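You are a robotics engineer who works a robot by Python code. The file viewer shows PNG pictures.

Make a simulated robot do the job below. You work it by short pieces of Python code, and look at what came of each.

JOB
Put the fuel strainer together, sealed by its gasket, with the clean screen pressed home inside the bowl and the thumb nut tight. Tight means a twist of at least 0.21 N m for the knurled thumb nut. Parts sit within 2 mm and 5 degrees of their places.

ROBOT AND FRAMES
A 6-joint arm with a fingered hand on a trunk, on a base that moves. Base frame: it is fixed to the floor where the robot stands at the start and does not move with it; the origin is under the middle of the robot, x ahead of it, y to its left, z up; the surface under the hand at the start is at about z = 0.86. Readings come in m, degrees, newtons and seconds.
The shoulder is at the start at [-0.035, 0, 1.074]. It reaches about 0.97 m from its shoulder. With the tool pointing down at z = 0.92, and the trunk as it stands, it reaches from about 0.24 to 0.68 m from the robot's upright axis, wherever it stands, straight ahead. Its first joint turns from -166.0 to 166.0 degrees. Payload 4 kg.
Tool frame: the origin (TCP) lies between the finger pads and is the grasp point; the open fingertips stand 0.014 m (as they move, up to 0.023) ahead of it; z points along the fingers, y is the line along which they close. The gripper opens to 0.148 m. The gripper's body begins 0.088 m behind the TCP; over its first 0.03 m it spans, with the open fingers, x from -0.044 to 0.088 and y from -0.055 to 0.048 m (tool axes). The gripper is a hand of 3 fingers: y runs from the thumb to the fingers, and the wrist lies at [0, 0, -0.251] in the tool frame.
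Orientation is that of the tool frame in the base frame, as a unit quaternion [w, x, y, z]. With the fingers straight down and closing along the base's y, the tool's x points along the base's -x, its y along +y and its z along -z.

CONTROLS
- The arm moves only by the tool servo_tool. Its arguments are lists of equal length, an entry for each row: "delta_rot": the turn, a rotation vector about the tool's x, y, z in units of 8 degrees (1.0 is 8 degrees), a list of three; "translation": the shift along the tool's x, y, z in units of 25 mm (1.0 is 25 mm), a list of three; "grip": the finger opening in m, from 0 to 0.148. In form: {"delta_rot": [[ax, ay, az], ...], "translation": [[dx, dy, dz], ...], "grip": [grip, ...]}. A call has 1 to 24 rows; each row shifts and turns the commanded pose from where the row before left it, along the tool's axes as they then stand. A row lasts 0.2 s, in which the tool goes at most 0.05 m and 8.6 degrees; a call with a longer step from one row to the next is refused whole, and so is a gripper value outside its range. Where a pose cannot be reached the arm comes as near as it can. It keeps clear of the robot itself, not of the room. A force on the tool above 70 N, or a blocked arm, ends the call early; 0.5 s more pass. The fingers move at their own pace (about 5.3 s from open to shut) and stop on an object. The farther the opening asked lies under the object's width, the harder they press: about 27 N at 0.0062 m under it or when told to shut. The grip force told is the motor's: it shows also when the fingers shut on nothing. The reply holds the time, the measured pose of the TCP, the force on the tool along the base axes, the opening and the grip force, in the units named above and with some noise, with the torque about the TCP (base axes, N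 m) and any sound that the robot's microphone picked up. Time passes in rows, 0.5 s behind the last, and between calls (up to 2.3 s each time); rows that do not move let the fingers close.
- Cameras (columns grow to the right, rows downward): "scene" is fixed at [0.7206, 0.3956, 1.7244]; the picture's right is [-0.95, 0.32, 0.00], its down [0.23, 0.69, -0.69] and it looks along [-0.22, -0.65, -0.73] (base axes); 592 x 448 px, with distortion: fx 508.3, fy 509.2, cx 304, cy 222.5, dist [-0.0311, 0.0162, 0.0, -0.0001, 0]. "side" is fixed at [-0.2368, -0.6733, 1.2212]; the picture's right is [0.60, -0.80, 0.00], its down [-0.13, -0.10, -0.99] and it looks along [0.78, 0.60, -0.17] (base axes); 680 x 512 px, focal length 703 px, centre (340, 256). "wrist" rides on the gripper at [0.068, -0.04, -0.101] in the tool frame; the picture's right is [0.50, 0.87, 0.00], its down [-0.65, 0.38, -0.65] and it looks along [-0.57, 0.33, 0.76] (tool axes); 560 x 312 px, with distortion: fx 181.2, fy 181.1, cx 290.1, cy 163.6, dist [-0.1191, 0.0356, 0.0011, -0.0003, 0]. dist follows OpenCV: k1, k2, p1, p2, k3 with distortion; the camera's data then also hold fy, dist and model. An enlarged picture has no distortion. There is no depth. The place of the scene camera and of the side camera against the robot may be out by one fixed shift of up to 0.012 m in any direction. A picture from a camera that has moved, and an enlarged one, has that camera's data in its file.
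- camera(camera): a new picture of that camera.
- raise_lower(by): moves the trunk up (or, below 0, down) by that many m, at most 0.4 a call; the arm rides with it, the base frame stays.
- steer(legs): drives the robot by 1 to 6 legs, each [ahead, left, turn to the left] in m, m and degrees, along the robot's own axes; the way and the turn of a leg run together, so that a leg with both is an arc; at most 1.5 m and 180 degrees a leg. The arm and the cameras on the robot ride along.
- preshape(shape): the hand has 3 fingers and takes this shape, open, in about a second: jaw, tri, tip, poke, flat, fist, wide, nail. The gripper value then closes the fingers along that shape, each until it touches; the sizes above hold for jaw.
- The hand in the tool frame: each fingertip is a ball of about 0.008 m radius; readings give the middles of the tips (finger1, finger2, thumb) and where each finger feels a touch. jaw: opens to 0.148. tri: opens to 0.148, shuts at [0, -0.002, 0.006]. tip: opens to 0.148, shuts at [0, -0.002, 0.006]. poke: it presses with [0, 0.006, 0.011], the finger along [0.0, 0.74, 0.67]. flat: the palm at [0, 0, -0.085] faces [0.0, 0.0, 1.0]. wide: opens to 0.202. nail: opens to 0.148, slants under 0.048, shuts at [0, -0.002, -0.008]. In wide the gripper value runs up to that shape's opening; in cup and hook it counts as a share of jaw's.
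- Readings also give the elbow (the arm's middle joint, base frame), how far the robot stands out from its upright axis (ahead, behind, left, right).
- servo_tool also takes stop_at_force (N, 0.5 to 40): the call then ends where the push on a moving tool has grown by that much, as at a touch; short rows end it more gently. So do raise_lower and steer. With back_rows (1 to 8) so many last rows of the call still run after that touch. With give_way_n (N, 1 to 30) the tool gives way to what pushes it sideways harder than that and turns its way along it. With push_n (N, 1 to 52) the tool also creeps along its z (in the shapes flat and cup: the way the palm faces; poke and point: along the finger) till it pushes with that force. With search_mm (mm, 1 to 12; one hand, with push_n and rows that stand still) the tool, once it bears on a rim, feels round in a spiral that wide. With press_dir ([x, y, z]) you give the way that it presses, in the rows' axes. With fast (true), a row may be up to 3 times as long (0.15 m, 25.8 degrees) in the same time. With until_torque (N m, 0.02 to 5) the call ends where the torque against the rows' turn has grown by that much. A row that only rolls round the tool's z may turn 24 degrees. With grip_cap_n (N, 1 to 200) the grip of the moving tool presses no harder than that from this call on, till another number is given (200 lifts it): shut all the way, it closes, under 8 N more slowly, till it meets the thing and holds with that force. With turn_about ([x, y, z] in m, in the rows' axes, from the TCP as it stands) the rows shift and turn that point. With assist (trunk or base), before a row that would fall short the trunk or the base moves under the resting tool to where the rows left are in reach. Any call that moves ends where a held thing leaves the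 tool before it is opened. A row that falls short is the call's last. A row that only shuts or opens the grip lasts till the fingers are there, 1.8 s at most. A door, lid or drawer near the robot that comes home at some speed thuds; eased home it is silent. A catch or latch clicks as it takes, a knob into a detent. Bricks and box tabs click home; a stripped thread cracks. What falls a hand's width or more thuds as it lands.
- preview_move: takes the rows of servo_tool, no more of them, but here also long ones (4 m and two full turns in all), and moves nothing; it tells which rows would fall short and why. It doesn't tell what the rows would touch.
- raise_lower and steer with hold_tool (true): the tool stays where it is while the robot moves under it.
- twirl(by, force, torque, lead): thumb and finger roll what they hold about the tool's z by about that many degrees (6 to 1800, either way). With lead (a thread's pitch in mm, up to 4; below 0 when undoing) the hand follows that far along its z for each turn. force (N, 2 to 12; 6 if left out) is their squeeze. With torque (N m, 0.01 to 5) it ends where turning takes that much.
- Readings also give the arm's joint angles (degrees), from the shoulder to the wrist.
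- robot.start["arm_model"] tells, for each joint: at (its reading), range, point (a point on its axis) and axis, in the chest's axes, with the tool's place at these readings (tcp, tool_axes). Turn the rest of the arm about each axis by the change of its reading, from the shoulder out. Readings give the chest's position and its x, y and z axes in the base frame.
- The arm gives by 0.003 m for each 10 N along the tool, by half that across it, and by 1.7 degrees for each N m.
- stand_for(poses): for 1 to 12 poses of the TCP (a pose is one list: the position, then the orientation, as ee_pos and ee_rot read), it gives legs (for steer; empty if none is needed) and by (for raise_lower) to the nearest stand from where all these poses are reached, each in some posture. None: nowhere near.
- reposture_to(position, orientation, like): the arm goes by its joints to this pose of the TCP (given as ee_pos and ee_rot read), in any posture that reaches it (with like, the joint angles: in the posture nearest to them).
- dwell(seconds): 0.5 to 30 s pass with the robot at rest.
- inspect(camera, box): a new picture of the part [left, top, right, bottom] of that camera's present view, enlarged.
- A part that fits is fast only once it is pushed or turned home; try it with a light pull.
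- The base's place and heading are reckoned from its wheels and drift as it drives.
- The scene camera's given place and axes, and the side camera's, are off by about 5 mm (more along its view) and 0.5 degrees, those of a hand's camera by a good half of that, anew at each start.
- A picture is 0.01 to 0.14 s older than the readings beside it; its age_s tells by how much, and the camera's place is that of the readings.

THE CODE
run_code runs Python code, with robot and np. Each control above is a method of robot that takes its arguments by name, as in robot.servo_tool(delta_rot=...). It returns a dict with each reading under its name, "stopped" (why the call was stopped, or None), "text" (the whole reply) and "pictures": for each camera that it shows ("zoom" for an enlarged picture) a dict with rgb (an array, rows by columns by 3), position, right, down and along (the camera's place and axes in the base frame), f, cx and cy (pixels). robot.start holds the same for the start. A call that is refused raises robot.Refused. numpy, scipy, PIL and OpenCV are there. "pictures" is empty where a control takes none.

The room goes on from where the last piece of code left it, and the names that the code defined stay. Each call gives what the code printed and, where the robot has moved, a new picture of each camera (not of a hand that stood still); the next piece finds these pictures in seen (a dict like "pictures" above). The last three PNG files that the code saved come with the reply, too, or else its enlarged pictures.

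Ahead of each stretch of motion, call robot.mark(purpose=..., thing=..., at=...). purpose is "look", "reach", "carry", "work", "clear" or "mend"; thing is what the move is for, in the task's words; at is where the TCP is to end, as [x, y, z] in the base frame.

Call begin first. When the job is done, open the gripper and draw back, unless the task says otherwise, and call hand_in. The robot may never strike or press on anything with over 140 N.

Request:
begin()

```text
The code runs in /workdir/runs/start0.
time: 0.0
ee_pos: [0.2474, -0.298, 1.2093]
ee_rot: [0.0, 0.001, 1.0, 0.001]
contact_force: [0.3, 0.0, 0.5]
ft_torque: [-0.01, 0.01, 0.03]
grip_width: 0.1478
grasp_force: 0.0
shape: jaw
fingertips: [[0.0707, 0.0407, 0.0057], [-0.0711, 0.0412, 0.006], [-0.0001, -0.0826, 0.0069]]
joint angles: [54.4, -2.2, 0.0, 89.9, 7.9, 86.7, -144.4]
elbow: [0.0396, -0.0179, 1.4417]
trunk travel left (down, up): [-0.226, 0.091]
robot x, y, heading: [0.0007, -0.0024, -0.1]
stands out: [0.331, 0.302, 0.365, 0.389]
chest position: [-0.0644, -0.0004, 1.0781]
chest axes: [[0.9858, 0.0, -0.1682], [0.0, 1.0, 0.0], [0.1682, 0.0, 0.9858]]
at 0 s; pictures: scene, wrist, side
```

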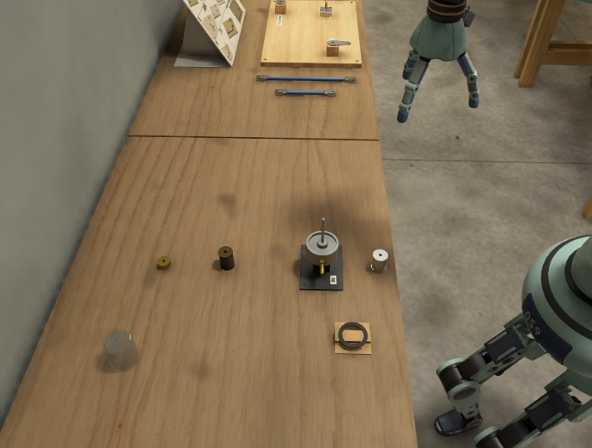

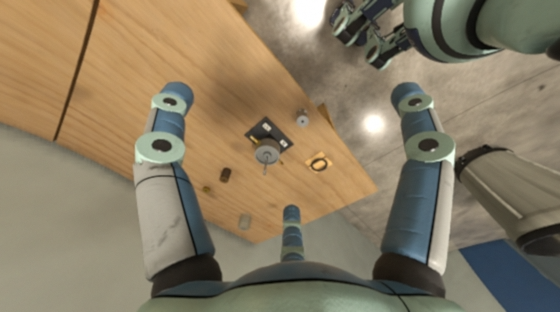

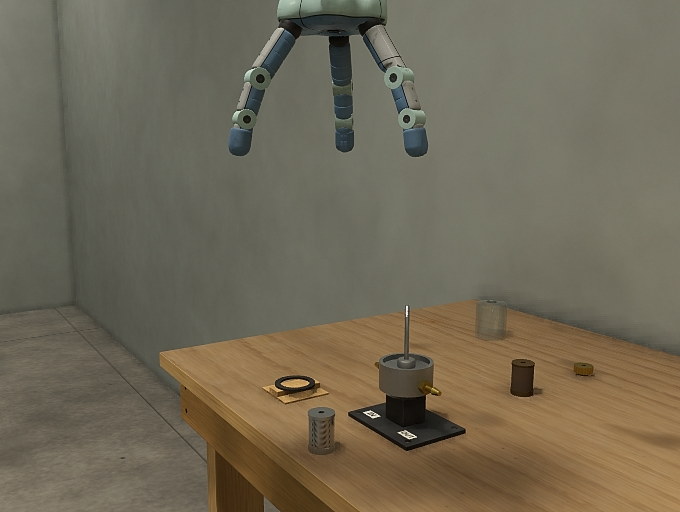

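```python
from PIL import Image
import cv2, json
print({k:v for k,v in robot.start.items() if k not in ('pictures','text')})
for c,p in robot.start['pictures'].items():
    print(c,{k:(v if k!='rgb' else v.shape) for k,v in p.items()})
def insp(cam,box,name):
    r=robot.inspect(camera=cam,box=box)
    p=r['pictures']['zoom']
    Image.fromarray(p['rgb']).save(name+'.png')
    return p
z1=insp('side',[335,290,475,455],'z1')
z2=insp('scene',[285,205,365,295],'z2')
z3=insp('side',[255,360,355,460],'z3')
print({k:(v if k!='rgb' else v.shape) for k,v in z1.items()})
```

```text
{'stopped': None, 'time': 0.0, 'ee_pos': [0.2474, -0.298, 1.2093], 'ee_rot': [0.0, 0.001, 1.0, 0.001], 'contact_force': [0.3, 0.0, 0.5], 'ft_torque': [-0.01, 0.01, 0.03], 'grip_width': 0.1478, 'grasp_force': 0.0, 'shape': 'jaw', 'fingertips': [[0.0707, 0.0407, 0.0057], [-0.0711, 0.0412, 0.006], [-0.0001, -0.0826, 0.0069]], 'joint angles': [54.4, -2.2, 0.0, 89.9, 7.9, 86.7, -144.4], 'elbow': [0.0396, -0.0179, 1.4417], 'trunk travel left (down, up)': [-0.226, 0.091], 'robot x, y, heading': [0.0007, -0.0024, -0.1], 'stands out': [0.331, 0.302, 0.365, 0.389], 'chest position': [-0.0644, -0.0004, 1.0781], 'chest axes': [[0.9858, 0.0, -0.1682], [0.0, 1.0, 0.0], [0.1682, 0.0, 0.9858]], 'arm_model': {'at': [54.36, -2.25, 0.0, 89.86, 7.9, 86.71, -144.44], 'range': [[-164.0, 164.0], [-84.0, 118.0], [0.0, 0.0], [2.0, 147.0], [-164.0, 164.0], [-115.0, 115.0], [-172.0, 172.0]], 'point': [[0.03, 0.0, -0.1675], [0.03, 0.0, 0.0], [0.0274, 0.0036, 0.1122], [0.0436, -0.019, 0.3756], [0.107, -0.1075, 0.4182], [0.2439, -0.2983, 0.4279], [0.2557, -0.2983, 0.359]], 'axis': [[0.0, 0.0, -1.0], [0.8127, 0.5827, 0.0], [0.0, 0.0, 0.0], [0.8127, 0.5827, 0.0], [0.5822, -0.812, 0.0415], [0.8017, 0.5818, 0.1374], [0.1689, 0.0, -0.9856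]], 'slides': [False, False, False, False, False, False, False], 'tcp': [0.2862, -0.2983, 0.1809], 'tool_axes': [[-0.9856, -0.0003, -0.1689], [-0.0002, 1.0, -0.0001], [0.1689, 0.0, -0.9856]]}}
scene {'position': array([0.7206, 0.3956, 1.7244]), 'right': array([-0.9486,  0.3163,  0.    ]), 'down': array([ 0.2299,  0.6895, -0.6868]), 'along': array([-0.2173, -0.6516, -0.7268]), 'f': 508.3, 'cx': 304.0, 'cy': 222.5, 'fy': 509.2, 'dist': array([-0.0311,  0.0162,  0.    , -0.0001,  0.    ]), 'model': 'radial', 'age_s': 0.042, 'rgb': (448, 592, 3)}
wrist {'position': array([ 0.1777, -0.3374,  1.3096]), 'right': array([-4.988e-01,  8.667e-01,  5.000e-04]), 'down': array([0.6556, 0.3769, 0.6543]), 'along': array([ 0.5669,  0.3267, -0.7562]), 'f': 181.2, 'cx': 290.1, 'cy': 163.6, 'fy': 181.1, 'dist': array([-0.1191,  0.0356,  0.0011, -0.0003,  0.    ]), 'model': 'radial', 'age_s': 0.044, 'rgb': (312, 560, 3)}
side {'position': array([-0.2368, -0.6733,  1.2212]), 'right': array([ 0.605 , -0.7962,  0.    ]), 'down': array([-0.134 , -0.1018, -0.9857]), 'along': array([ 0.7849,  0.5964, -0.1683]), 'f': 703.4, 'cx': 340.0, 'cy': 256.0, 'age_s': 0.019, 'rgb': (512, 680, 3)}
{'position': array([-0.2368, -0.6733,  1.2212]), 'right': array([ 0.605 , -0.7962,  0.    ]), 'down': array([-0.134 , -0.1018, -0.9857]), 'along': array([ 0.7849,  0.5964, -0.1683]), 'f': 2182.5, 'cx': 138.3, 'cy': -105.5, 'age_s': 0.019, 'rgb': (512, 680, 3)}
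at 0 s; pictures: z1.png, z2.png, z3.png
```

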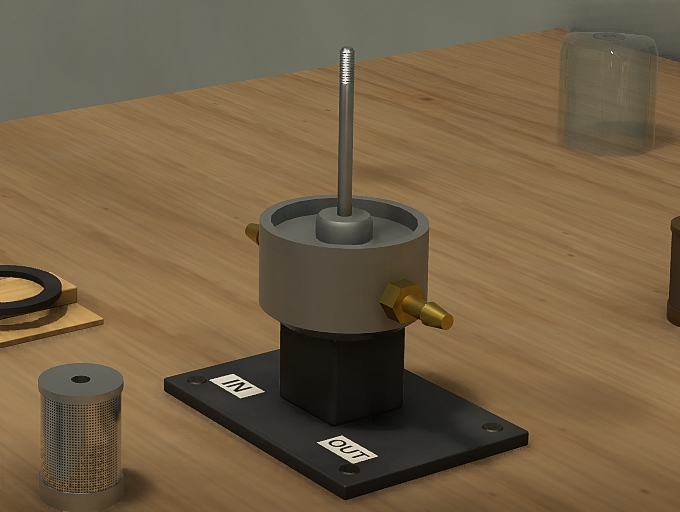

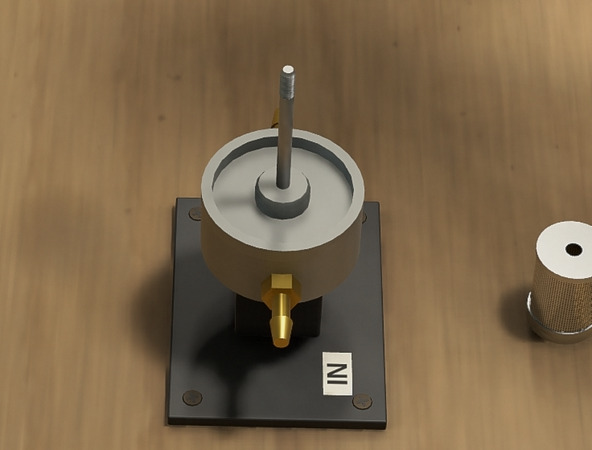

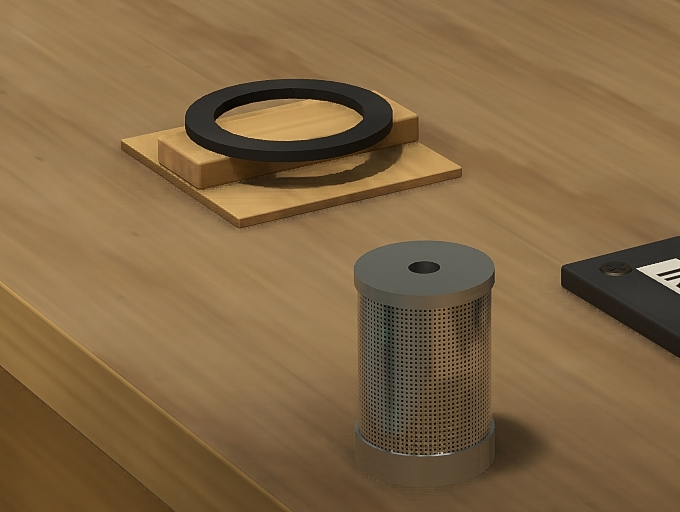

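```python
z4=insp('side',[465,285,605,405],'z4')
z5=insp('scene',[85,310,165,390],'z5')
z6=insp('scene',[145,230,245,290],'z6')
```

```text
at 0 s; pictures: z4.png, z5.png, z6.png
```

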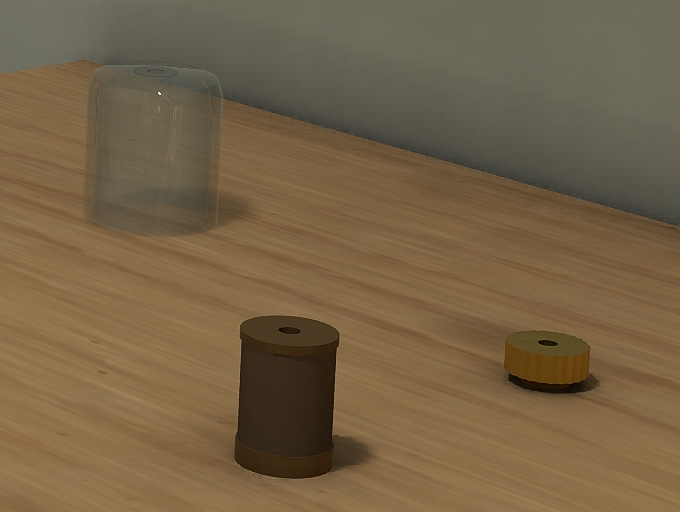

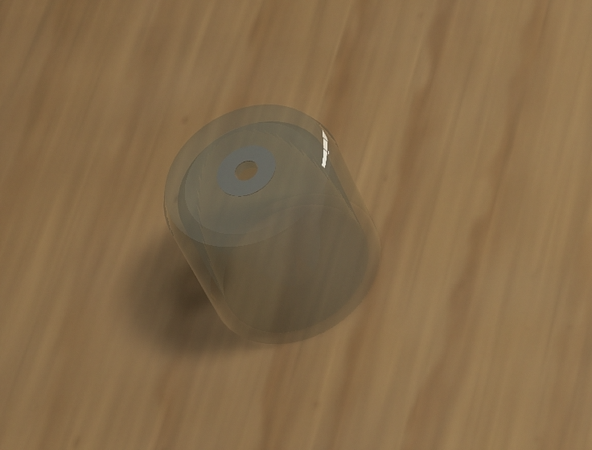

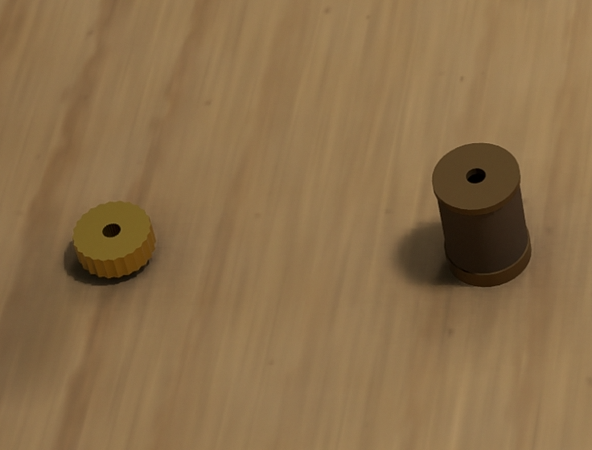

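```python
z7=insp('scene',[315,305,395,370],'z7')
z8=insp('scene',[345,230,420,290],'z8')
z9=insp('wrist',[230,95,350,190],'z9')
```

```text
at 0 s; pictures: z7.png, z8.png, z9.png
```

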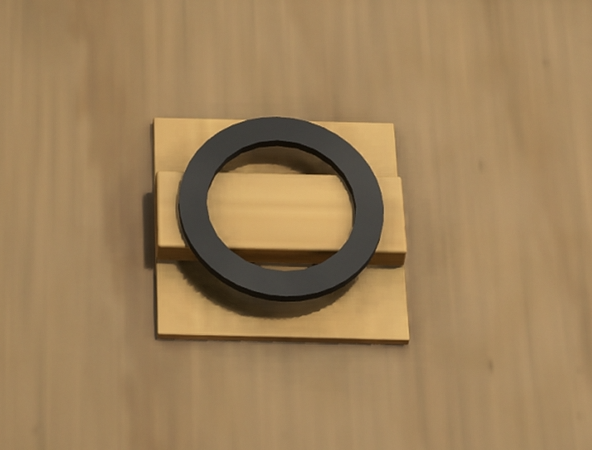

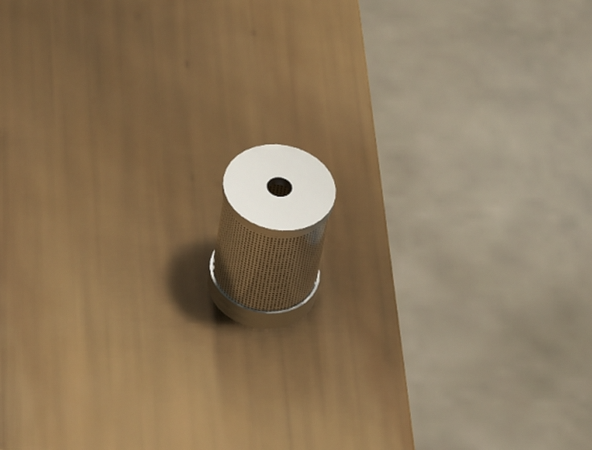

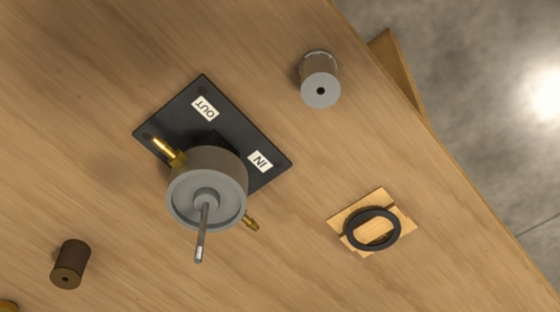

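```python
def ray(p,u,v):
    f=p['f'];fy=p.get('fy',f)
    if 'dist' in p and p['dist'] is not None:
        K=np.array([[f,0,p['cx']],[0,fy,p['cy']],[0,0,1]])
        x,y=cv2.undistortPoints(np.array([[[u,v]]],float),K,np.array(p['dist']))[0,0]
    else:
        x=(u-p['cx'])/f;y=(v-p['cy'])/fy
    d=np.array(p['along'])+x*np.array(p['right'])+y*np.array(p['down'])
    return np.array(p['position']),d/np.linalg.norm(d)
def proj(p,X):
    X=np.atleast_2d(X)-np.array(p['position'])
    z=X@p['along'];x=X@p['right']/z;y=X@p['down']/z
    if 'dist' in p and p['dist'] is not None:
        k1,k2,p1,p2,k3=p['dist'];r2=x*x+y*y
        s=1+k1*r2+k2*r2*r2+k3*r2**3
        x,y=x*s+2*p1*x*y+p2*(r2+2*x*x),y*s+p1*(r2+2*y*y)+2*p2*x*y
    return np.stack([p['cx']+p['f']*x,p['cy']+p.get('fy',p['f'])*y],-1)
def tri(*obs):
    A=np.zeros((3,3));b=np.zeros(3);rs=[]
    for p,u,v in obs:
        o,d=ray(p,u,v);M=np.eye(3)-np.outer(d,d);A+=M;b+=M@o;rs.append((o,M))
    X=np.linalg.solve(A,b)
    return X.round(4),[(M@(X-o)*1000).round(1) for o,M in rs]
def onz(p,u,v,z):
    o,d=ray(p,u,v);return o+d*(z-o[2])/d[2]
print('stud top',tri((z1,347,48),(z2,288,69)),tri((z1,347,48),(z2,288,69),(z9,198,261)))
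print('boss top',tri((z1,344.5,214),(z2,283.5,186)),tri((z1,344.5,214),(z2,283.5,186),(z9,205.5,203)))
print('screen top',tri((z3,424,267),(z8,279,186.5)),tri((z3,424,267),(z8,279,186.5),(z9,320.5,90.5)))
print('gasket top',tri((z3,289,115),(z7,281,206)),tri((z3,289,115),(z7,281,206),(z9,373,230)))
print('bowl top',tri((z4,155,71),(z5,246.5,170.5)))
print('dirty top',tri((z4,289,330),(z6,476,176)),tri((z4,289,330),(z6,476,176),(z9,65,279)))
print('nut top',tri((z4,547.5,342.5),(z6,111.5,230)))
print('plate corner',tri((z1,163,379),(z2,386,423)),tri((z1,163,379),(z2,386,423),(z9,293,164)))
print('plate corner',tri((z1,346,489),(z2,380,202)),tri((z1,346,489),(z2,380,202),(z9,202,74)))
print('plate corner',tri((z1,528,433),(z2,177,198)),tri((z1,528,433),(z2,177,198),(z9,132,133)))
print('gplate corner',tri((z3,121,141),(z7,409,340)),tri((z3,240,220),(z7,394,123)),tri((z3,462,169),(z7,154,118)))
```

```text
stud top (array([ 0.4715, -0.2359,  1.0185]), [array([-0.7,  0.8, -0.5]), array([ 0.7, -0.8,  0.5])]) (array([ 0.4657, -0.2409,  1.0141]), [array([-1.3, -0.9, -6.4]), array([-3.1, -0.7,  1.8]), array([4.4, 1.7, 4.7])])
boss top (array([ 0.4718, -0.2355,  0.951 ]), [array([-0.8,  1. , -0.6]), array([ 0.8, -1. ,  0.6])]) (array([ 0.4662, -0.2408,  0.9468]), [array([-1.7, -1.3, -6.5]), array([-2.9, -1.6,  2.2]), array([4.6, 2.8, 4.3])])
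screen top (array([ 0.356 , -0.1961,  0.9107]), [array([-0.1,  0.1, -0. ]), array([ 0.1, -0.1,  0. ])]) (array([ 0.3505, -0.2013,  0.9077]), [array([-1.3, -1.7, -5.2]), array([-3.1, -1.4,  2.4]), array([4.4, 3.1, 2.8])])
gasket top (array([ 0.4733, -0.0545,  0.8813]), [array([-0.2,  0.2, -0. ]), array([ 0.2, -0.2,  0. ])]) (array([ 0.4684, -0.0599,  0.8761]), [array([-1.4, -2.2, -7. ]), array([-2.6, -1.9,  1.8]), array([4. , 4.1, 5.2])])
bowl top (array([ 0.8907, -0.1514,  0.9309]), [array([-1. ,  1.4, -1.2]), array([ 1. , -1.4,  1.2])])
dirty top (array([ 0.6606, -0.308 ,  0.9111]), [array([-0.8,  1.2, -1. ]), array([ 0.8, -1.2,  1. ])]) (array([ 0.6569, -0.3119,  0.907 ]), [array([-1.5, -1.5, -6.1]), array([-2.6, -1.2,  1.2]), array([4.1, 2.7, 4.9])])
nut top (array([ 0.7891, -0.3507,  0.8812]), [array([-0.7,  1.2, -1.1]), array([ 0.7, -1.2,  1.1])])
plate corner (array([ 0.4499, -0.164 ,  0.8722]), [array([-0.2,  0.2, -0.1]), array([ 0.2, -0.2,  0.1])]) (array([ 0.4445, -0.1692,  0.8681]), [array([-1.6, -2. , -6.2]), array([-3.3, -1.4,  2. ]), array([5. , 3.4, 4.2])])
plate corner (array([ 0.4085, -0.2777,  0.8709]), [array([-0.5,  0.6, -0.3]), array([ 0.5, -0.6,  0.3])]) (array([ 0.4034, -0.2819,  0.8684]), [array([-1.9, -1.2, -4.8]), array([-2.9, -1.3,  2.1]), array([4.8, 2.6, 2.7])])
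plate corner (array([ 0.493 , -0.3082,  0.8713]), [array([-0.5,  0.7, -0.4]), array([ 0.5, -0.7,  0.4])]) (array([ 0.4877, -0.3122,  0.868 ]), [array([-1.9, -1.4, -5.5]), array([-3.5, -0.9,  1.7]), array([5.5, 2.3, 3.9])])
gplate corner (array([ 0.4527, -0.0112,  0.8703]), [array([-0.,  0., -0.]), array([ 0., -0.,  0.])]) (array([ 0.4295, -0.0753,  0.8698]), [array([-0.2,  0.2, -0. ]), array([ 0.2, -0.2,  0. ])]) (array([ 0.4933, -0.0985,  0.8698]), [array([-0.3,  0.3, -0.1]), array([ 0.3, -0.3,  0.1])])
at 0 s; pictures: none, as the robot has not moved
```

```python
h1=insp('side',[215,10,445,180],'h1')
h2=insp('scene',[380,20,500,135],'h2')
h3=insp('wrist',[0,0,560,312],'h3')
from scipy.spatial.transform import Rotation as Rot
def Rq(q): return Rot.from_quat([q[1],q[2],q[3],q[0]]).as_matrix()
s=robot.start
R0=Rq(s['ee_rot']);P0=np.array(s['ee_pos'])
tips=P0+np.array(s['fingertips'])@R0.T
print(tips)
for h in (h1,h2,h3): print(proj(h,tips),h['f'],h['position'])
r=robot.camera(camera='wrist');print(r['text'])
```

```text
[[ 0.17678155 -0.25714736  1.20368155]
 [ 0.31858227 -0.25693036  1.20338227]
 [ 0.24733481 -0.38058607  1.20223481]]
[[ 76.60194733 441.19628347]
 [383.19452115 431.69872011]
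 [592.71048038 448.73137349]] 2079.5 [-0.2368 -0.6733  1.2212]
[[426.51300647 325.01698729]
 [152.30107569 381.80220069]
 [171.13453571 220.82277426]] 1968.8 [0.7206 0.3956 1.7244]
[[396.93543976 102.29894517]
 [285.97865345 212.53717262]
 [173.31867911 100.84168455]] 167.0 [ 0.1777 -0.3374  1.3096]
taken
at 0 s; pictures: h1.png, h2.png, h3.png
```

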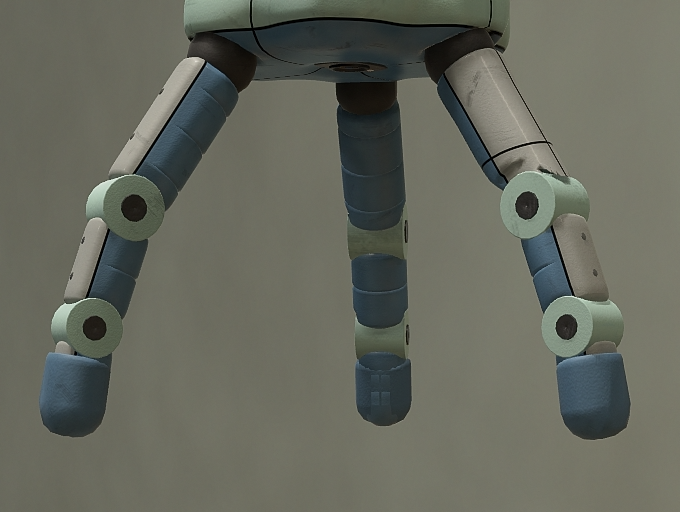

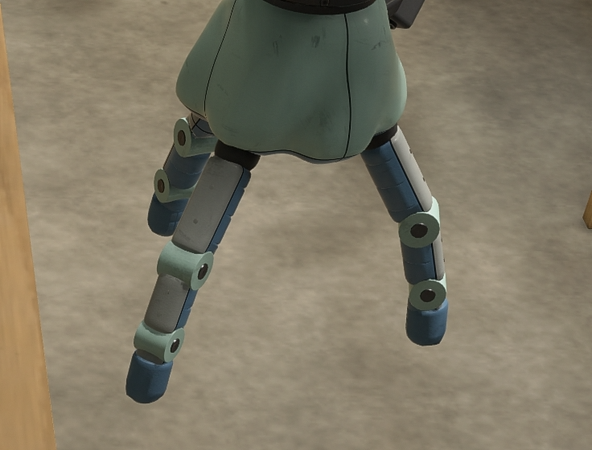

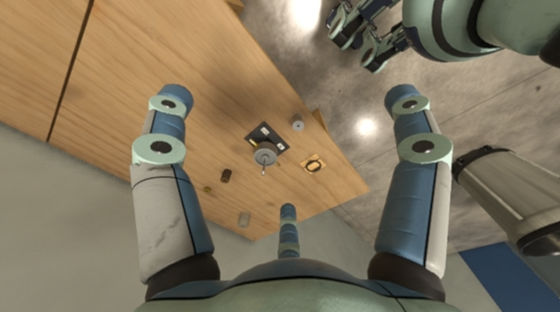

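```python
from scipy.optimize import least_squares
def qR(R):
    q=Rot.from_matrix(R).as_quat();return [float(q[3]),float(q[0]),float(q[1]),float(q[2])]
Rdown=np.diag([-1.,1,-1])
def Ryaw(a): return Rot.from_euler('z',a,degrees=True).as_matrix()@Rdown
P={'gasket':[0.468,-0.06,0.874],'head':[0.466,-0.241,0.945],'headup':[0.466,-0.241,1.09],'screen':[0.35,-0.2,0.89],'bowl':[0.886,-0.156,0.905],'nut':[0.784,-0.355,0.868]}
for k,v in P.items():
    r=robot.stand_for(poses=[v+qR(Ryaw(0))]);print(k,r['text'])
r=robot.stand_for(poses=[v+qR(Ryaw(0)) for v in P.values()]);print(r['text'])
r=robot.stand_for(poses=[P[k]+qR(Ryaw(0)) for k in ('head','headup','bowl','nut')]);print(r['text'])
sc=robot.start['pictures']['scene']
print('edge',onz(sc,380,140,0.867),onz(sc,415,447,0.867),'foot',onz(sc,436,425,0.02),'wall',onz(sc,128,135,0.867),onz(sc,5,447,0.867))
a=insp('scene',[400,220,592,448],'a')
b=insp('side',[140,340,400,512],'b')
c=insp('wrist',[280,0,560,160],'c')
```

```text
gasket legs: []
by: 0.0
head legs: []
by: 0.0
headup legs: [[0.075, 0.0, 0.0]]
by: 0.0
screen legs: []
by: 0.0
bowl legs: [[0.3, -0.15, 0.0]]
by: -0.1
nut legs: [[0.3, -0.15, 0.0]]
by: -0.1
legs: None
by: None
legs: [[0.3, -0.15, 0.0]]
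by: -0.1
edge [ 0.16792477 -0.60218946  0.867     ] [0.45146684 0.16620622 0.867     ] foot [ 0.0855406 -0.1029382  0.02     ] wall [ 0.82331112 -0.84561025  0.867     ] [ 1.09407628 -0.04599427  0.867     ]
at 0 s; pictures: scene, wrist, side, a.png, b.png, c.png
```

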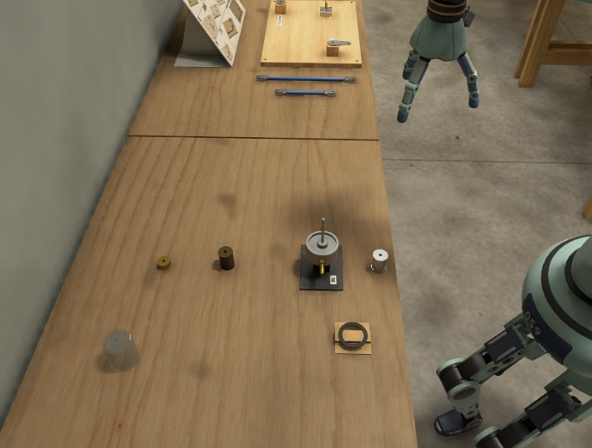

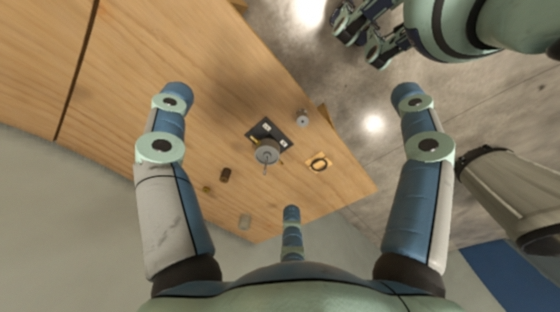

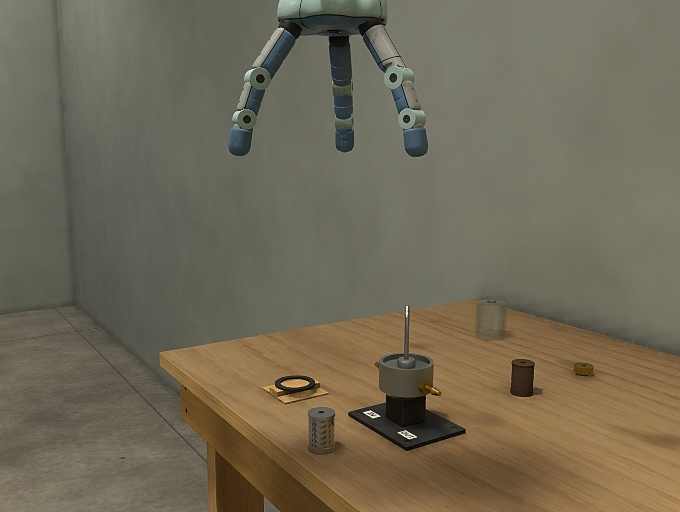

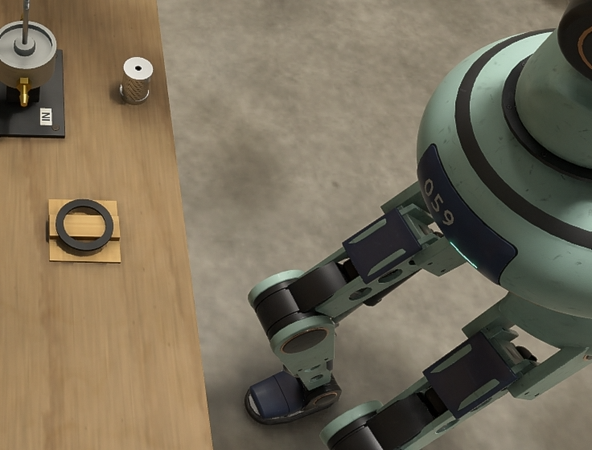

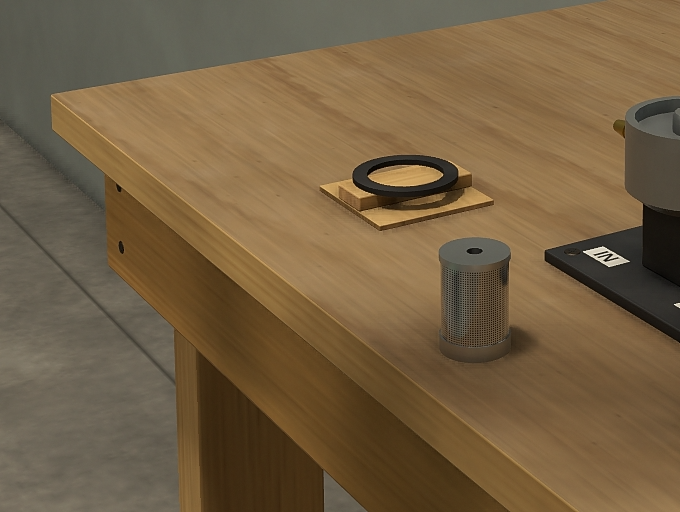

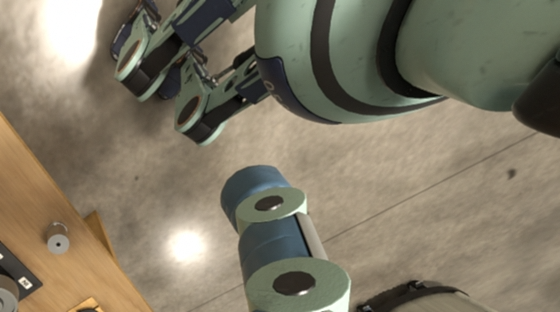

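```python
AM=robot.start['arm_model']
def fk(q):
    p=np.array(AM['tcp']);R=np.array(AM['tool_axes']).T
    for i in range(6,-1,-1):
        ax=np.array(AM['axis'][i])
        if np.linalg.norm(ax)<.5: continue
        Ri=Rot.from_rotvec(ax/np.linalg.norm(ax)*np.radians(q[i]-AM['at'][i])).as_matrix()
        o=np.array(AM['point'][i]);p=o+Ri@(p-o);R=Ri@R
    return p,R
CH0=np.array(s['chest position']);CR0=np.array(s['chest axes']).T
def ik(p,R,q0=None,base=(0,0,0),ch=None,cr=None):
    Rb=Rot.from_euler('z',base[2],degrees=True).as_matrix()
    c=Rb@CH0+np.array([base[0],base[1],0]) if ch is None else np.array(ch);C=Rb@CR0 if cr is None else np.array(cr).T
    pl=C.T@(np.array(p)-c);Rl=C.T@R
    q0=np.array(AM['at'] if q0 is None else q0,float)
    def f(q):
        a,b=fk(q);return np.r_[(a-pl)*1000,Rot.from_matrix(b@Rl.T).as_rotvec()*300,(q-q0)*1e-4]
    r=least_squares(f,q0);return r.x.round(1),round(np.linalg.norm(r.fun[:6]),2)
for k in ('gasket','head','headup','screen'): print(k,ik(P[k],Ryaw(0)))
for z in (1.03,1.05,1.07): print(z,ik([0.466,-0.241,z],Ryaw(0)))
for b_ in ((0.23,-0.08,-15),(0.25,-0.04,-10),(0.25,-0.04,0)):
    print(b_)
    for k in ('head','headup','bowl','nut'): print(' ',k,ik(P[k],Ryaw(0),base=b_))
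sd=robot.start['pictures']['side']
print('corner',onz(b,51,94,0.867))
print('knees',tri((a,285,305),(c,135,75)),tri((a,350,435),(c,197,120)))
print('front 059',tri((a,438,205),(c,268,85)))
print('leg rays',ray(b,178,450),ray(b,198,450),ray(b,322,490),'leg foot',onz(c,96,211,0),onz(c,113,255,0))
```

```text
gasket (array([  7. ,  25.7,  -0. , 102.8,   1.8,  41.9, -98.2]), np.float64(0.0))
head (array([  27. ,   26.6,    0. ,   88.5,    5.3,   56.3, -119.6]), np.float64(0.0))
headup (array([  28.2,   19.6,   -0. ,   75.3,    4.7,   76.6, -119. ]), np.float64(0.0))
screen (array([  28.5,   17. ,    0. ,  117.6,    7.6,   37.1, -124.2]), np.float64(0.0))
1.03 (array([  27.7,   21.6,   -0. ,   82.1,    4.8,   67.7, -119.2]), np.float64(0.0))
1.05 (array([  27.8,   20.8,    0. ,   80.1,    4.8,   70.6, -119.1]), np.float64(0.0))
1.07 (array([  28. ,   20.1,    0. ,   77.8,    4.7,   73.5, -119. ]), np.float64(0.0))
(0.23, -0.08, -15)
  head (array([  18.6,   -3.8,    0. ,  136. ,    4.9,   38.7, -127.2]), np.float64(0.0))
  headup (array([  20.2,  -16.7,    0. ,  122. ,    3.7,   65.7, -126.5]), np.float64(0.0))
  bowl (array([ -8.3,  53.6,  -0. ,  41.8,  -1.4,  75.1, -96.5]), np.float64(0.0))
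  nut (array([  11. ,   46.4,    0. ,   62.8,    2.1,   61.3, -116.9]), np.float64(0.0))
(0.25, -0.04, -10)
  head (array([  31.8,   -2.1,   -0. ,  135. ,    8.1,   39.2, -137.7]), np.float64(0.0))
  headup (array([  34.4,  -14.9,   -0. ,  121.1,    6. ,   65.8, -136.5]), np.float64(0.0))
  bowl (array([ 3.000e-01,  4.980e+01,  0.000e+00,  4.920e+01,  1.000e-01,
        7.130e+01, -1.003e+02]), np.float64(0.0))
  nut (array([  19.9,   46.8,   -0. ,   62.8,    3.7,   61.3, -121.5]), np.float64(0.0))
(0.25, -0.04, 0)
  head (array([  41.5,   -1.6,    0. ,  135.5,   10.2,   39.2, -139. ]), np.float64(0.0))
  headup (array([  44.8,  -14.4,   -0. ,  121.7,    7.4,   66. , -137.4]), np.float64(0.0))
  bowl (array([  10.1,   49.8,   -0. ,   49.5,    1.8,   71.2, -100.6]), np.float64(0.0))
  nut (array([  29.6,   47. ,   -0. ,   63.8,    5.5,   60.9, -121.9]), np.float64(0.0))
corner [0.47764802 0.24627528 0.867     ]
knees (array([ 0.1048, -0.1082,  0.3805]), [array([ 3.4, -2.1, -0.8]), array([-3.4,  2.1,  0.8])]) (array([0.1045, 0.0846, 0.3752]), [array([-5.7,  3.1,  1.9]), array([ 5.7, -3.1, -1.9])])
front 059 (array([ 0.0454, -0.0235,  0.7454]), [array([ 2.8, -1.3, -1.4]), array([-2.8,  1.3,  1.4])])
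leg rays (array([-0.2368, -0.6733,  1.2212]), array([ 0.58626041,  0.66572542, -0.46163666])) (array([-0.2368, -0.6733,  1.2212]), array([ 0.59343741,  0.65877419, -0.46243769])) (array([-0.2368, -0.6733,  1.2212]), array([ 0.63012885,  0.60762743, -0.48345273])) leg foot [0.51229088 0.14863391 0.        ] [0.6420058  0.34516533 0.        ]
at 0 s; pictures: none, as the robot has not moved
```

```python
def camname(p):
    if np.allclose(p['position'],sc['position'],atol=1e-3): return 'scene'
    if np.allclose(p['position'],sd['position'],atol=1e-3): return 'side'
    return 'wrist'
CAL={'scene':np.zeros(6),'side':np.zeros(6),'wrist':np.zeros(6),'sh':np.zeros(3)}
def cor(p,cal=None):
    cal=CAL if cal is None else cal
    n=camname(p);c=cal[n]
    M=np.stack([p['right'],p['down'],p['along']],1)
    U,_,Vt=np.linalg.svd(M);M=U@Vt
    pos=np.array(p['position'])+M@c[:3]/1000+(cal['sh']/1000 if n!='wrist' else 0)
    M=M@Rot.from_rotvec(np.radians(c[3:])).as_matrix()
    q=dict(p);q.update(position=pos,right=M[:,0],down=M[:,1],along=M[:,2]);return q
OBS={'stud':[(z1,347,48),(z2,288,69),(z9,198,261)],
'boss':[(z1,344.5,214),(z2,283.5,186),(z9,205.5,203)],
'screen':[(z3,424,267),(z8,279,186.5),(z9,320.5,90.5)],
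'gasket':[(z3,289,115),(z7,281,206),(z9,373,230)],
'bowl':[(z4,155,71),(z5,246.5,170.5)],
'dirty':[(z4,289,330),(z6,476,176),(z9,65,279)],
'nut':[(z4,547.5,342.5),(z6,111.5,230)],
'p1':[(z1,163,379),(z2,386,423),(z9,293,164)],
'p2':[(z1,346,489),(z2,380,202),(z9,202,74)],
'p3':[(z1,528,433),(z2,177,198),(z9,132,133)],
'g1':[(z3,121,141),(z7,409,340),(z9,417,226)],'g2':[(z3,240,220),(z7,394,123),(z9,382,187)],'g3':[(z3,462,169),(z7,154,118),(z9,326,221)]}
KN=[(tips[0],h1,72,407,3),(tips[1],h1,383.5,401,3),(tips[2],h1,594,407,3),(tips[0],h2,426,326,2),(tips[1],h2,145,384,2),(tips[2],h2,165,220,2.5),(tips[0],h3,401,101,2),(tips[1],h3,288,211,1.5),(tips[2],h3,176,100,2)]
def ba():
    global CAL,PT
    names=list(OBS)
    X0=np.array([tri(*[o[:3] for o in OBS[n]])[0] for n in names])
    def un(x): return {'scene':x[:6],'side':x[6:12],'wrist':x[12:18],'sh':x[18:21]},X0+x[21:].reshape(-1,3)/1000
    def f(x):
        cal,X=un(x);r=[]
        for n,Xi in zip(names,X):
            for o in OBS[n]:
                r+=list((proj(cor(o[0],cal),Xi)[0]-o[1:3])/(o[3] if len(o)>3 else 1.0))
        for Xi,p,u,v,sg in KN: r+=list((proj(cor(p,cal),Xi)[0]-[u,v])/sg)
        pr=np.array([3,3,5,.35,.35,.35])
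        return np.r_[r,x[:6]/pr,x[6:12]/pr,x[12:18]/pr/.55,x[18:21]/6]
    r=least_squares(f,np.zeros(21+X0.size));CAL,X=un(r.x);PT=dict(zip(names,X))
    sdv=np.sqrt(np.diag(np.linalg.inv(r.jac.T@r.jac)))
    print('cost',r.cost,len(r.fun));print({k:v.round(2).tolist() for k,v in CAL.items()})
    for i,n in enumerate(names): print(n,PT[n].round(4),sdv[21+3*i:24+3*i].round(1))
    return r
r=ba();print(r.fun.round(1))
a=insp('side',[350,325,463,410],'a')
b=insp('scene',[273,208,372,283],'b')
c=insp('side',[238,345,351,430],'c')
zh1,zh2,zg1=a,b,c
```

```text
cost 16.018156139592087 113
{'scene': [0.46, -2.01, 5.9, 0.16, 0.18, 0.04], 'side': [-0.97, 1.11, 5.06, -0.19, 0.03, -0.15], 'wrist': [-2.04, 0.88, -0.81, -0.09, 0.14, -0.01], 'sh': [-2.67, -3.5, -6.25]}
stud [ 0.4626 -0.2436  1.0113] [1.1 1.  1. ]
boss [ 0.4629 -0.2435  0.9443] [1.2 1.1 1.3]
screen [ 0.3478 -0.2044  0.9045] [1.  1.  1.3]
gasket [ 0.465  -0.0637  0.8741] [1.4 1.4 1.5]
bowl [ 0.881  -0.1591  0.9235] [2.5 1.8 2.1]
dirty [ 0.6512 -0.3146  0.9052] [1.8 1.4 1.7]
nut [ 0.779  -0.3568  0.8755] [2.2 1.6 2. ]
p1 [ 0.4413 -0.1725  0.8659] [1.3 1.2 1.5]
p2 [ 0.4001 -0.285   0.8657] [1.2 1.1 1.5]
p3 [ 0.484  -0.3151  0.866 ] [1.4 1.2 1.6]
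g1 [ 0.4447 -0.0206  0.8629] [1.4 1.5 1.6]
g2 [ 0.4214 -0.0843  0.863 ] [1.3 1.3 1.5]
g3 [ 0.4849 -0.1072  0.863 ] [1.4 1.3 1.6]
[ 0.  -0.1  0.4  0.4 -0.9  0.2 -0.7  0.7 -0.7 -0.8  0.4  0.7  0.5 -0.2
  0.5  0.4 -0.  -0.3  0.2  0.2  0.  -0.1  0.8  0.8 -0.   0.  -0.  -0.
 -0.  -0.1 -0.1 -0.   0.3 -0.6  0.3 -0.2  0.2  0.3  0.5  0.2  0.6  0.1
 -0.1  0.9 -0.6 -0.1 -0.6 -0.1 -0.3 -0.7  0.1 -0.   0.4  0.3 -0.7  0.4
  0.2  0.2 -0.1 -0.1  1.3  0.5 -0.7 -0.1 -0.7 -0.2 -0.2 -1.   0.  -0.2
 -0.   0.1 -0.  -0.6  0.8 -1.2 -0.4 -0.5 -0.5  1.5 -0.8 -0.2  1.  -0.6
  0.2  0.2 -1.1  0.1 -0.4  0.2  0.4 -0.2  0.2 -0.7  1.2  0.4  0.5  0.1
 -0.3  0.4  1.  -0.5  0.1 -0.4 -1.2  0.5 -0.3 -0.5  0.7 -0.1 -0.4 -0.6
 -1. ]
at 0 s; pictures: a.png, b.png, c.png
```

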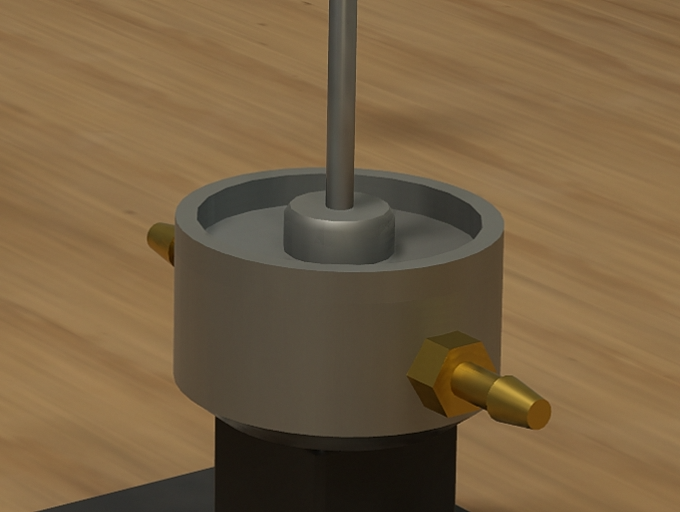

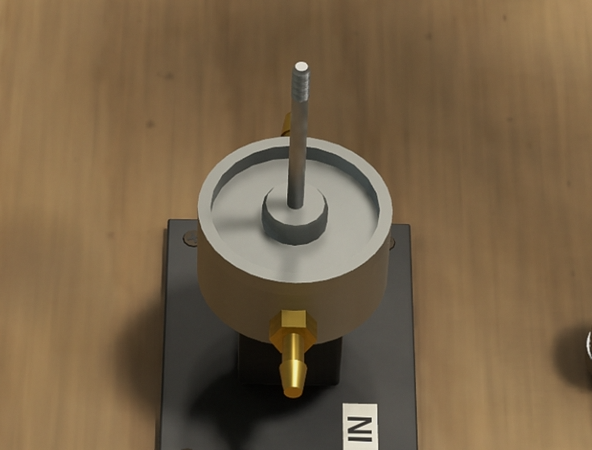

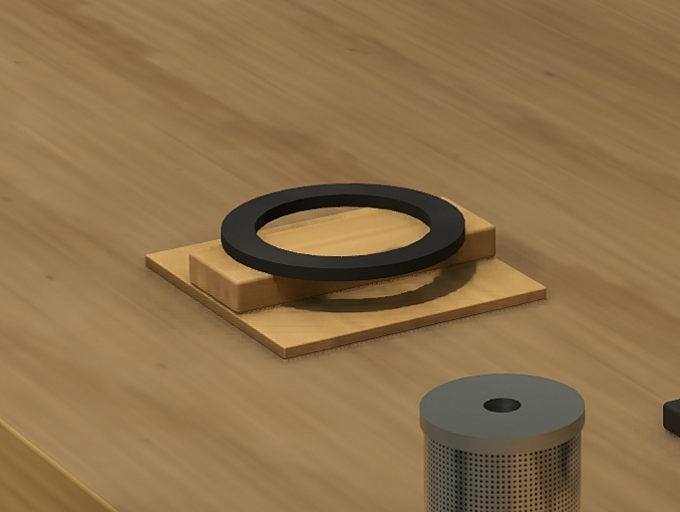

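```python
def circ(c,r,n=None,N=90):
    t=np.linspace(0,2*np.pi,N,endpoint=False)
    pts=np.stack([r*np.cos(t),r*np.sin(t),0*t],1)
    if n is not None:
        n=np.array(n)/np.linalg.norm(n);ax=np.cross([0,0,1],n)
        pts=pts@Rot.from_rotvec(ax).as_matrix().T
    return pts+np.array(c)
def over(p,sets,name,S=2,gain=1.0,crop=None):
    im=cv2.resize(np.clip(p['rgb']*gain,0,255).astype(np.uint8),None,fx=S,fy=S,interpolation=cv2.INTER_CUBIC)
    cols=[(255,0,0),(0,255,0),(0,200,255),(255,255,0),(255,0,255),(255,255,255)]
    for i,X in enumerate(sets):
        for u,v in proj(cor(p),X):
            if abs(u)<5000 and abs(v)<5000: cv2.circle(im,(int(round((u+.5)*S-.5)),int(round((v+.5)*S-.5))),1,cols[i%6],-1)
    if crop: im=im[crop[1]*S:crop[3]*S,crop[0]*S:crop[2]*S]
    Image.fromarray(im).save(name+'.png')
H=np.array([0.4628,-0.2435])
hs=[circ([*H,0.9422],0.0335),circ([*H,0.9422],0.029),circ([*H,0.9362],0.029),circ([*H,0.9352],0.011,N=40),circ([*H,1.0113],0.003,N=12)]
over(zh1,hs,'a',crop=[140,120,540,330],S=3);over(zh2,hs,'b',crop=[170,40,420,300],S=3)
G=PT['gasket']
over(zg1,[circ(G,0.028),circ(G,0.0205),circ(G-[0,0,.003],0.028)],'c',crop=[140,160,560,370],S=3)
for nm,pp in (('bar',[(157,172),(159,247),(406,252),(401,177)]),):
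    B=np.array([onz(cor(z7),u,v,0.871) for u,v in pp]);print(B.round(4))
e1=(B[0]+B[1]-B[2]-B[3]);e1/=np.linalg.norm(e1);e2=np.cross([0,0,1],e1);print(np.degrees(np.arctan2(e1[1],e1[0])))
print(((B-G)@np.stack([e1,e2],1)*1000).round(1))
```

```text
[[ 0.4925 -0.0861  0.871 ]
 [ 0.5004 -0.064   0.871 ]
 [ 0.4373 -0.0412  0.871 ]
 [ 0.4291 -0.0632  0.871 ]]
-19.865318586941008
[[ 33.5 -11.8]
 [ 33.5  11.7]
 [-33.6  11.7]
 [-33.9 -11.7]]
at 0 s; pictures: a.png, b.png, c.png
```

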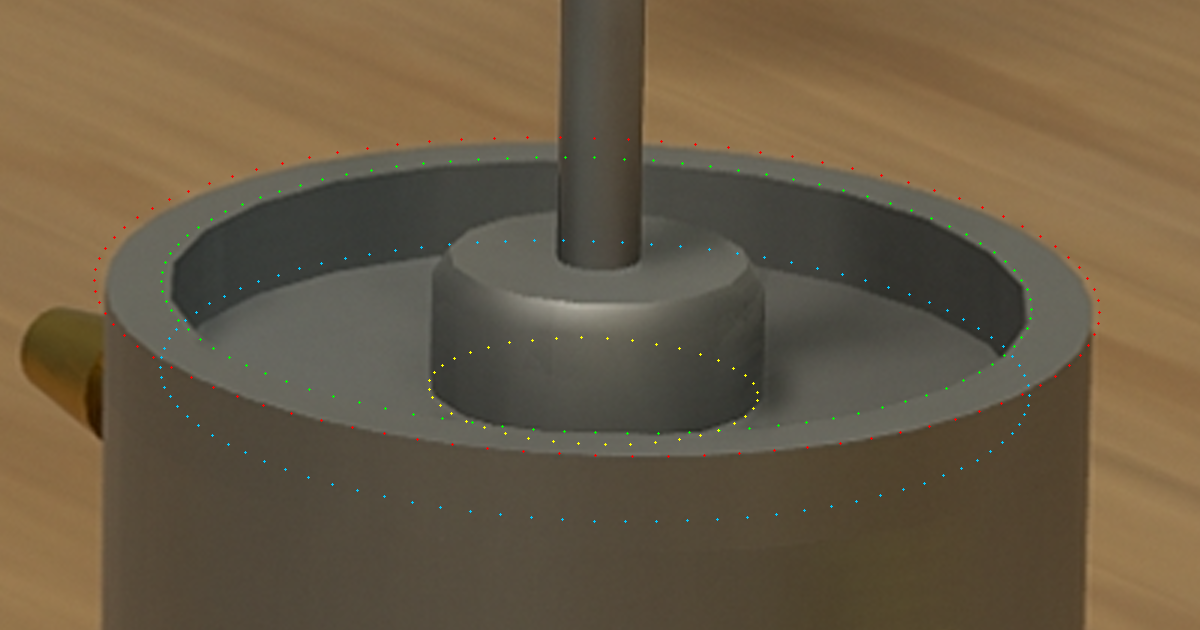

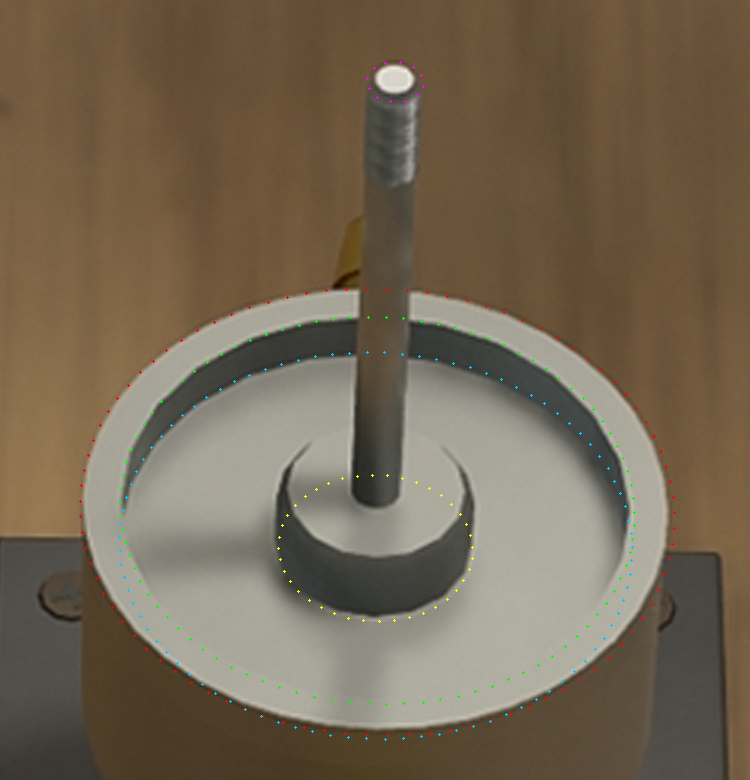

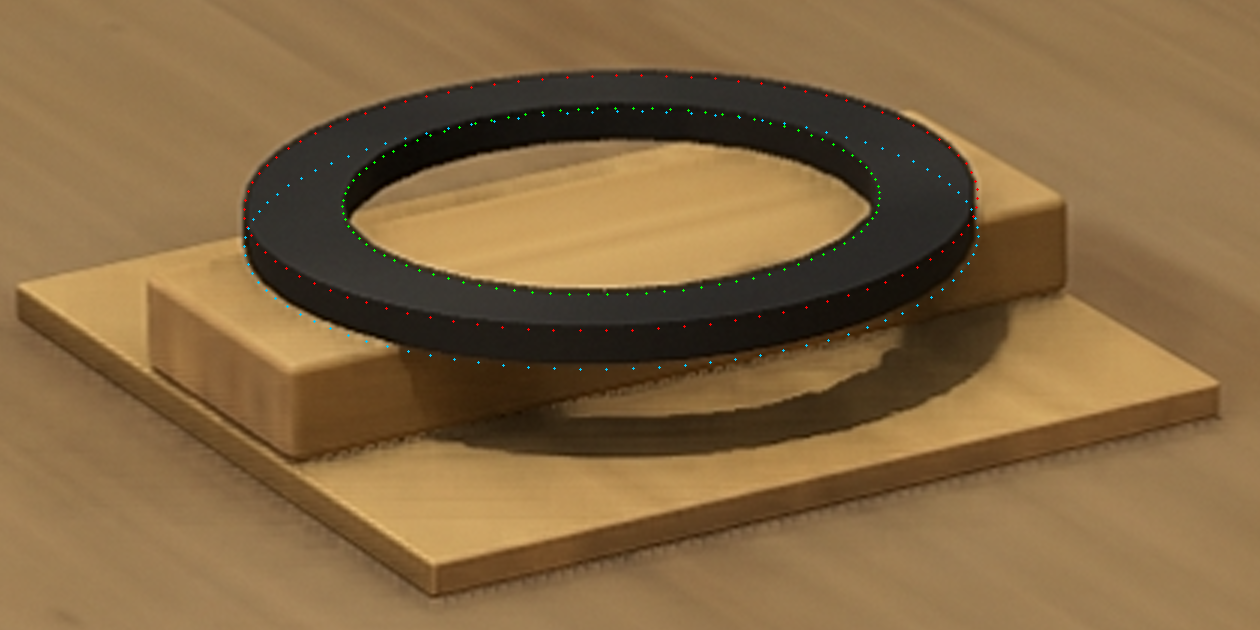

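```python
from scipy.spatial.transform import Slerp
ST={'r':robot.start,'p':P0.copy(),'R':R0.copy(),'g':0.148}
LOG=[]
def upd(r,show=True):
    ST['r']=r;LOG.append({k:v for k,v in r.items() if k!='pictures'})
    if show:
        R=Rq(r['ee_rot']);M=R@Rdown.T
        print('t',r['time'],'pos',r['ee_pos'],'cmd',ST['p'].round(4),'yaw %.1f'%np.degrees(np.arctan2(M[1,0],M[0,0])),'up',np.degrees(M[:2,2]).round(2),'F',r['contact_force'],'T',r['ft_torque'],'w',r['grip_width'],'gf',r['grasp_force'],'stopped',r['stopped'])
        skip=('time','ee_pos','ee_rot','contact_force','ft_torque','grip_width','grasp_force','shape','elbow','stands out','chest axes','robot x','trunk travel')
        print('   ',' | '.join(l for l in r['text'].split('\n') if not l.startswith(skip)))
    return r
def meas(): return np.array(ST['r']['ee_pos']),Rq(ST['r']['ee_rot'])
def wtips():
    p,R=meas();return p+np.array(ST['r']['fingertips'])@R.T
def mkrows(poses):
    p,R=ST['p'],ST['R'];dr=[];tr=[];g=[]
    for p1,R1,g1 in poses:
        tr.append((R.T@(p1-p)/0.025).tolist());dr.append((np.degrees(Rot.from_matrix(R.T@R1).as_rotvec())/8).tolist());g.append(float(g1));p,R=p1,R1
    return dict(delta_rot=dr,translation=tr,grip=g)
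def run(poses,**kw):
    r=robot.servo_tool(**mkrows(poses),**kw)
    ST['p'],ST['R'],ST['g']=np.array(poses[-1][0]),poses[-1][1],poses[-1][2]
    upd(r)
    if r['stopped'] or 'push_n' in kw or 'give_way_n' in kw: ST['p'],ST['R']=meas()
    return r
def path(ctrl,R1=None,g=None,n=None,vmax=0.042):
    # Bezier curve from the commanded place through the control points, eased at both ends
    C=np.array([ST['p']]+[np.array(c,float) for c in ctrl]);R1=ST['R'] if R1 is None else R1;g=ST['g'] if g is None else g
    t=np.linspace(0,1,400)[:,None,None];Q=C[None]
    while Q.shape[1]>1: Q=Q[:,:-1]*(1-t)+Q[:,1:]*t
    Q=Q[:,0];L=np.r_[0,np.cumsum(np.linalg.norm(np.diff(Q,axis=0),axis=1))]+np.linspace(0,1e-9,400)
    ang=np.degrees(Rot.from_matrix(ST['R'].T@R1).magnitude())
    n=n or int(max(2,np.ceil(1.5*L[-1]/vmax),np.ceil(1.5*ang/8)))
    u=np.arange(1,n+1)/n;u=3*u**2-2*u**3
    sl=Slerp([0,1],Rot.from_matrix([ST['R'],R1]))
    return [(np.array([np.interp(k*L[-1],L,Q[:,i]) for i in range(3)]),sl(min(k,1)).as_matrix(),g) for k in u]
def hold(n,g=None): return [(ST['p'].copy(),ST['R'],ST['g'] if g is None else g)]*n
Rg=Ryaw(-19.9)
gxy=G[:2]+0.0022*Rg[:2,1]
ps=path([[*gxy,1.02],[*gxy,0.915]],Rg,0.072)
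pv=robot.preview_move(**mkrows(ps));print(len(ps),pv['text'])
```

```text
17 every row is in reach
fingertips at the last pose, as now bent (base frame): [[0.413, 0.0, 0.908], [0.547, -0.048, 0.908], [0.439, -0.139, 0.908]]
at 0 s; pictures: scene, wrist, side
```

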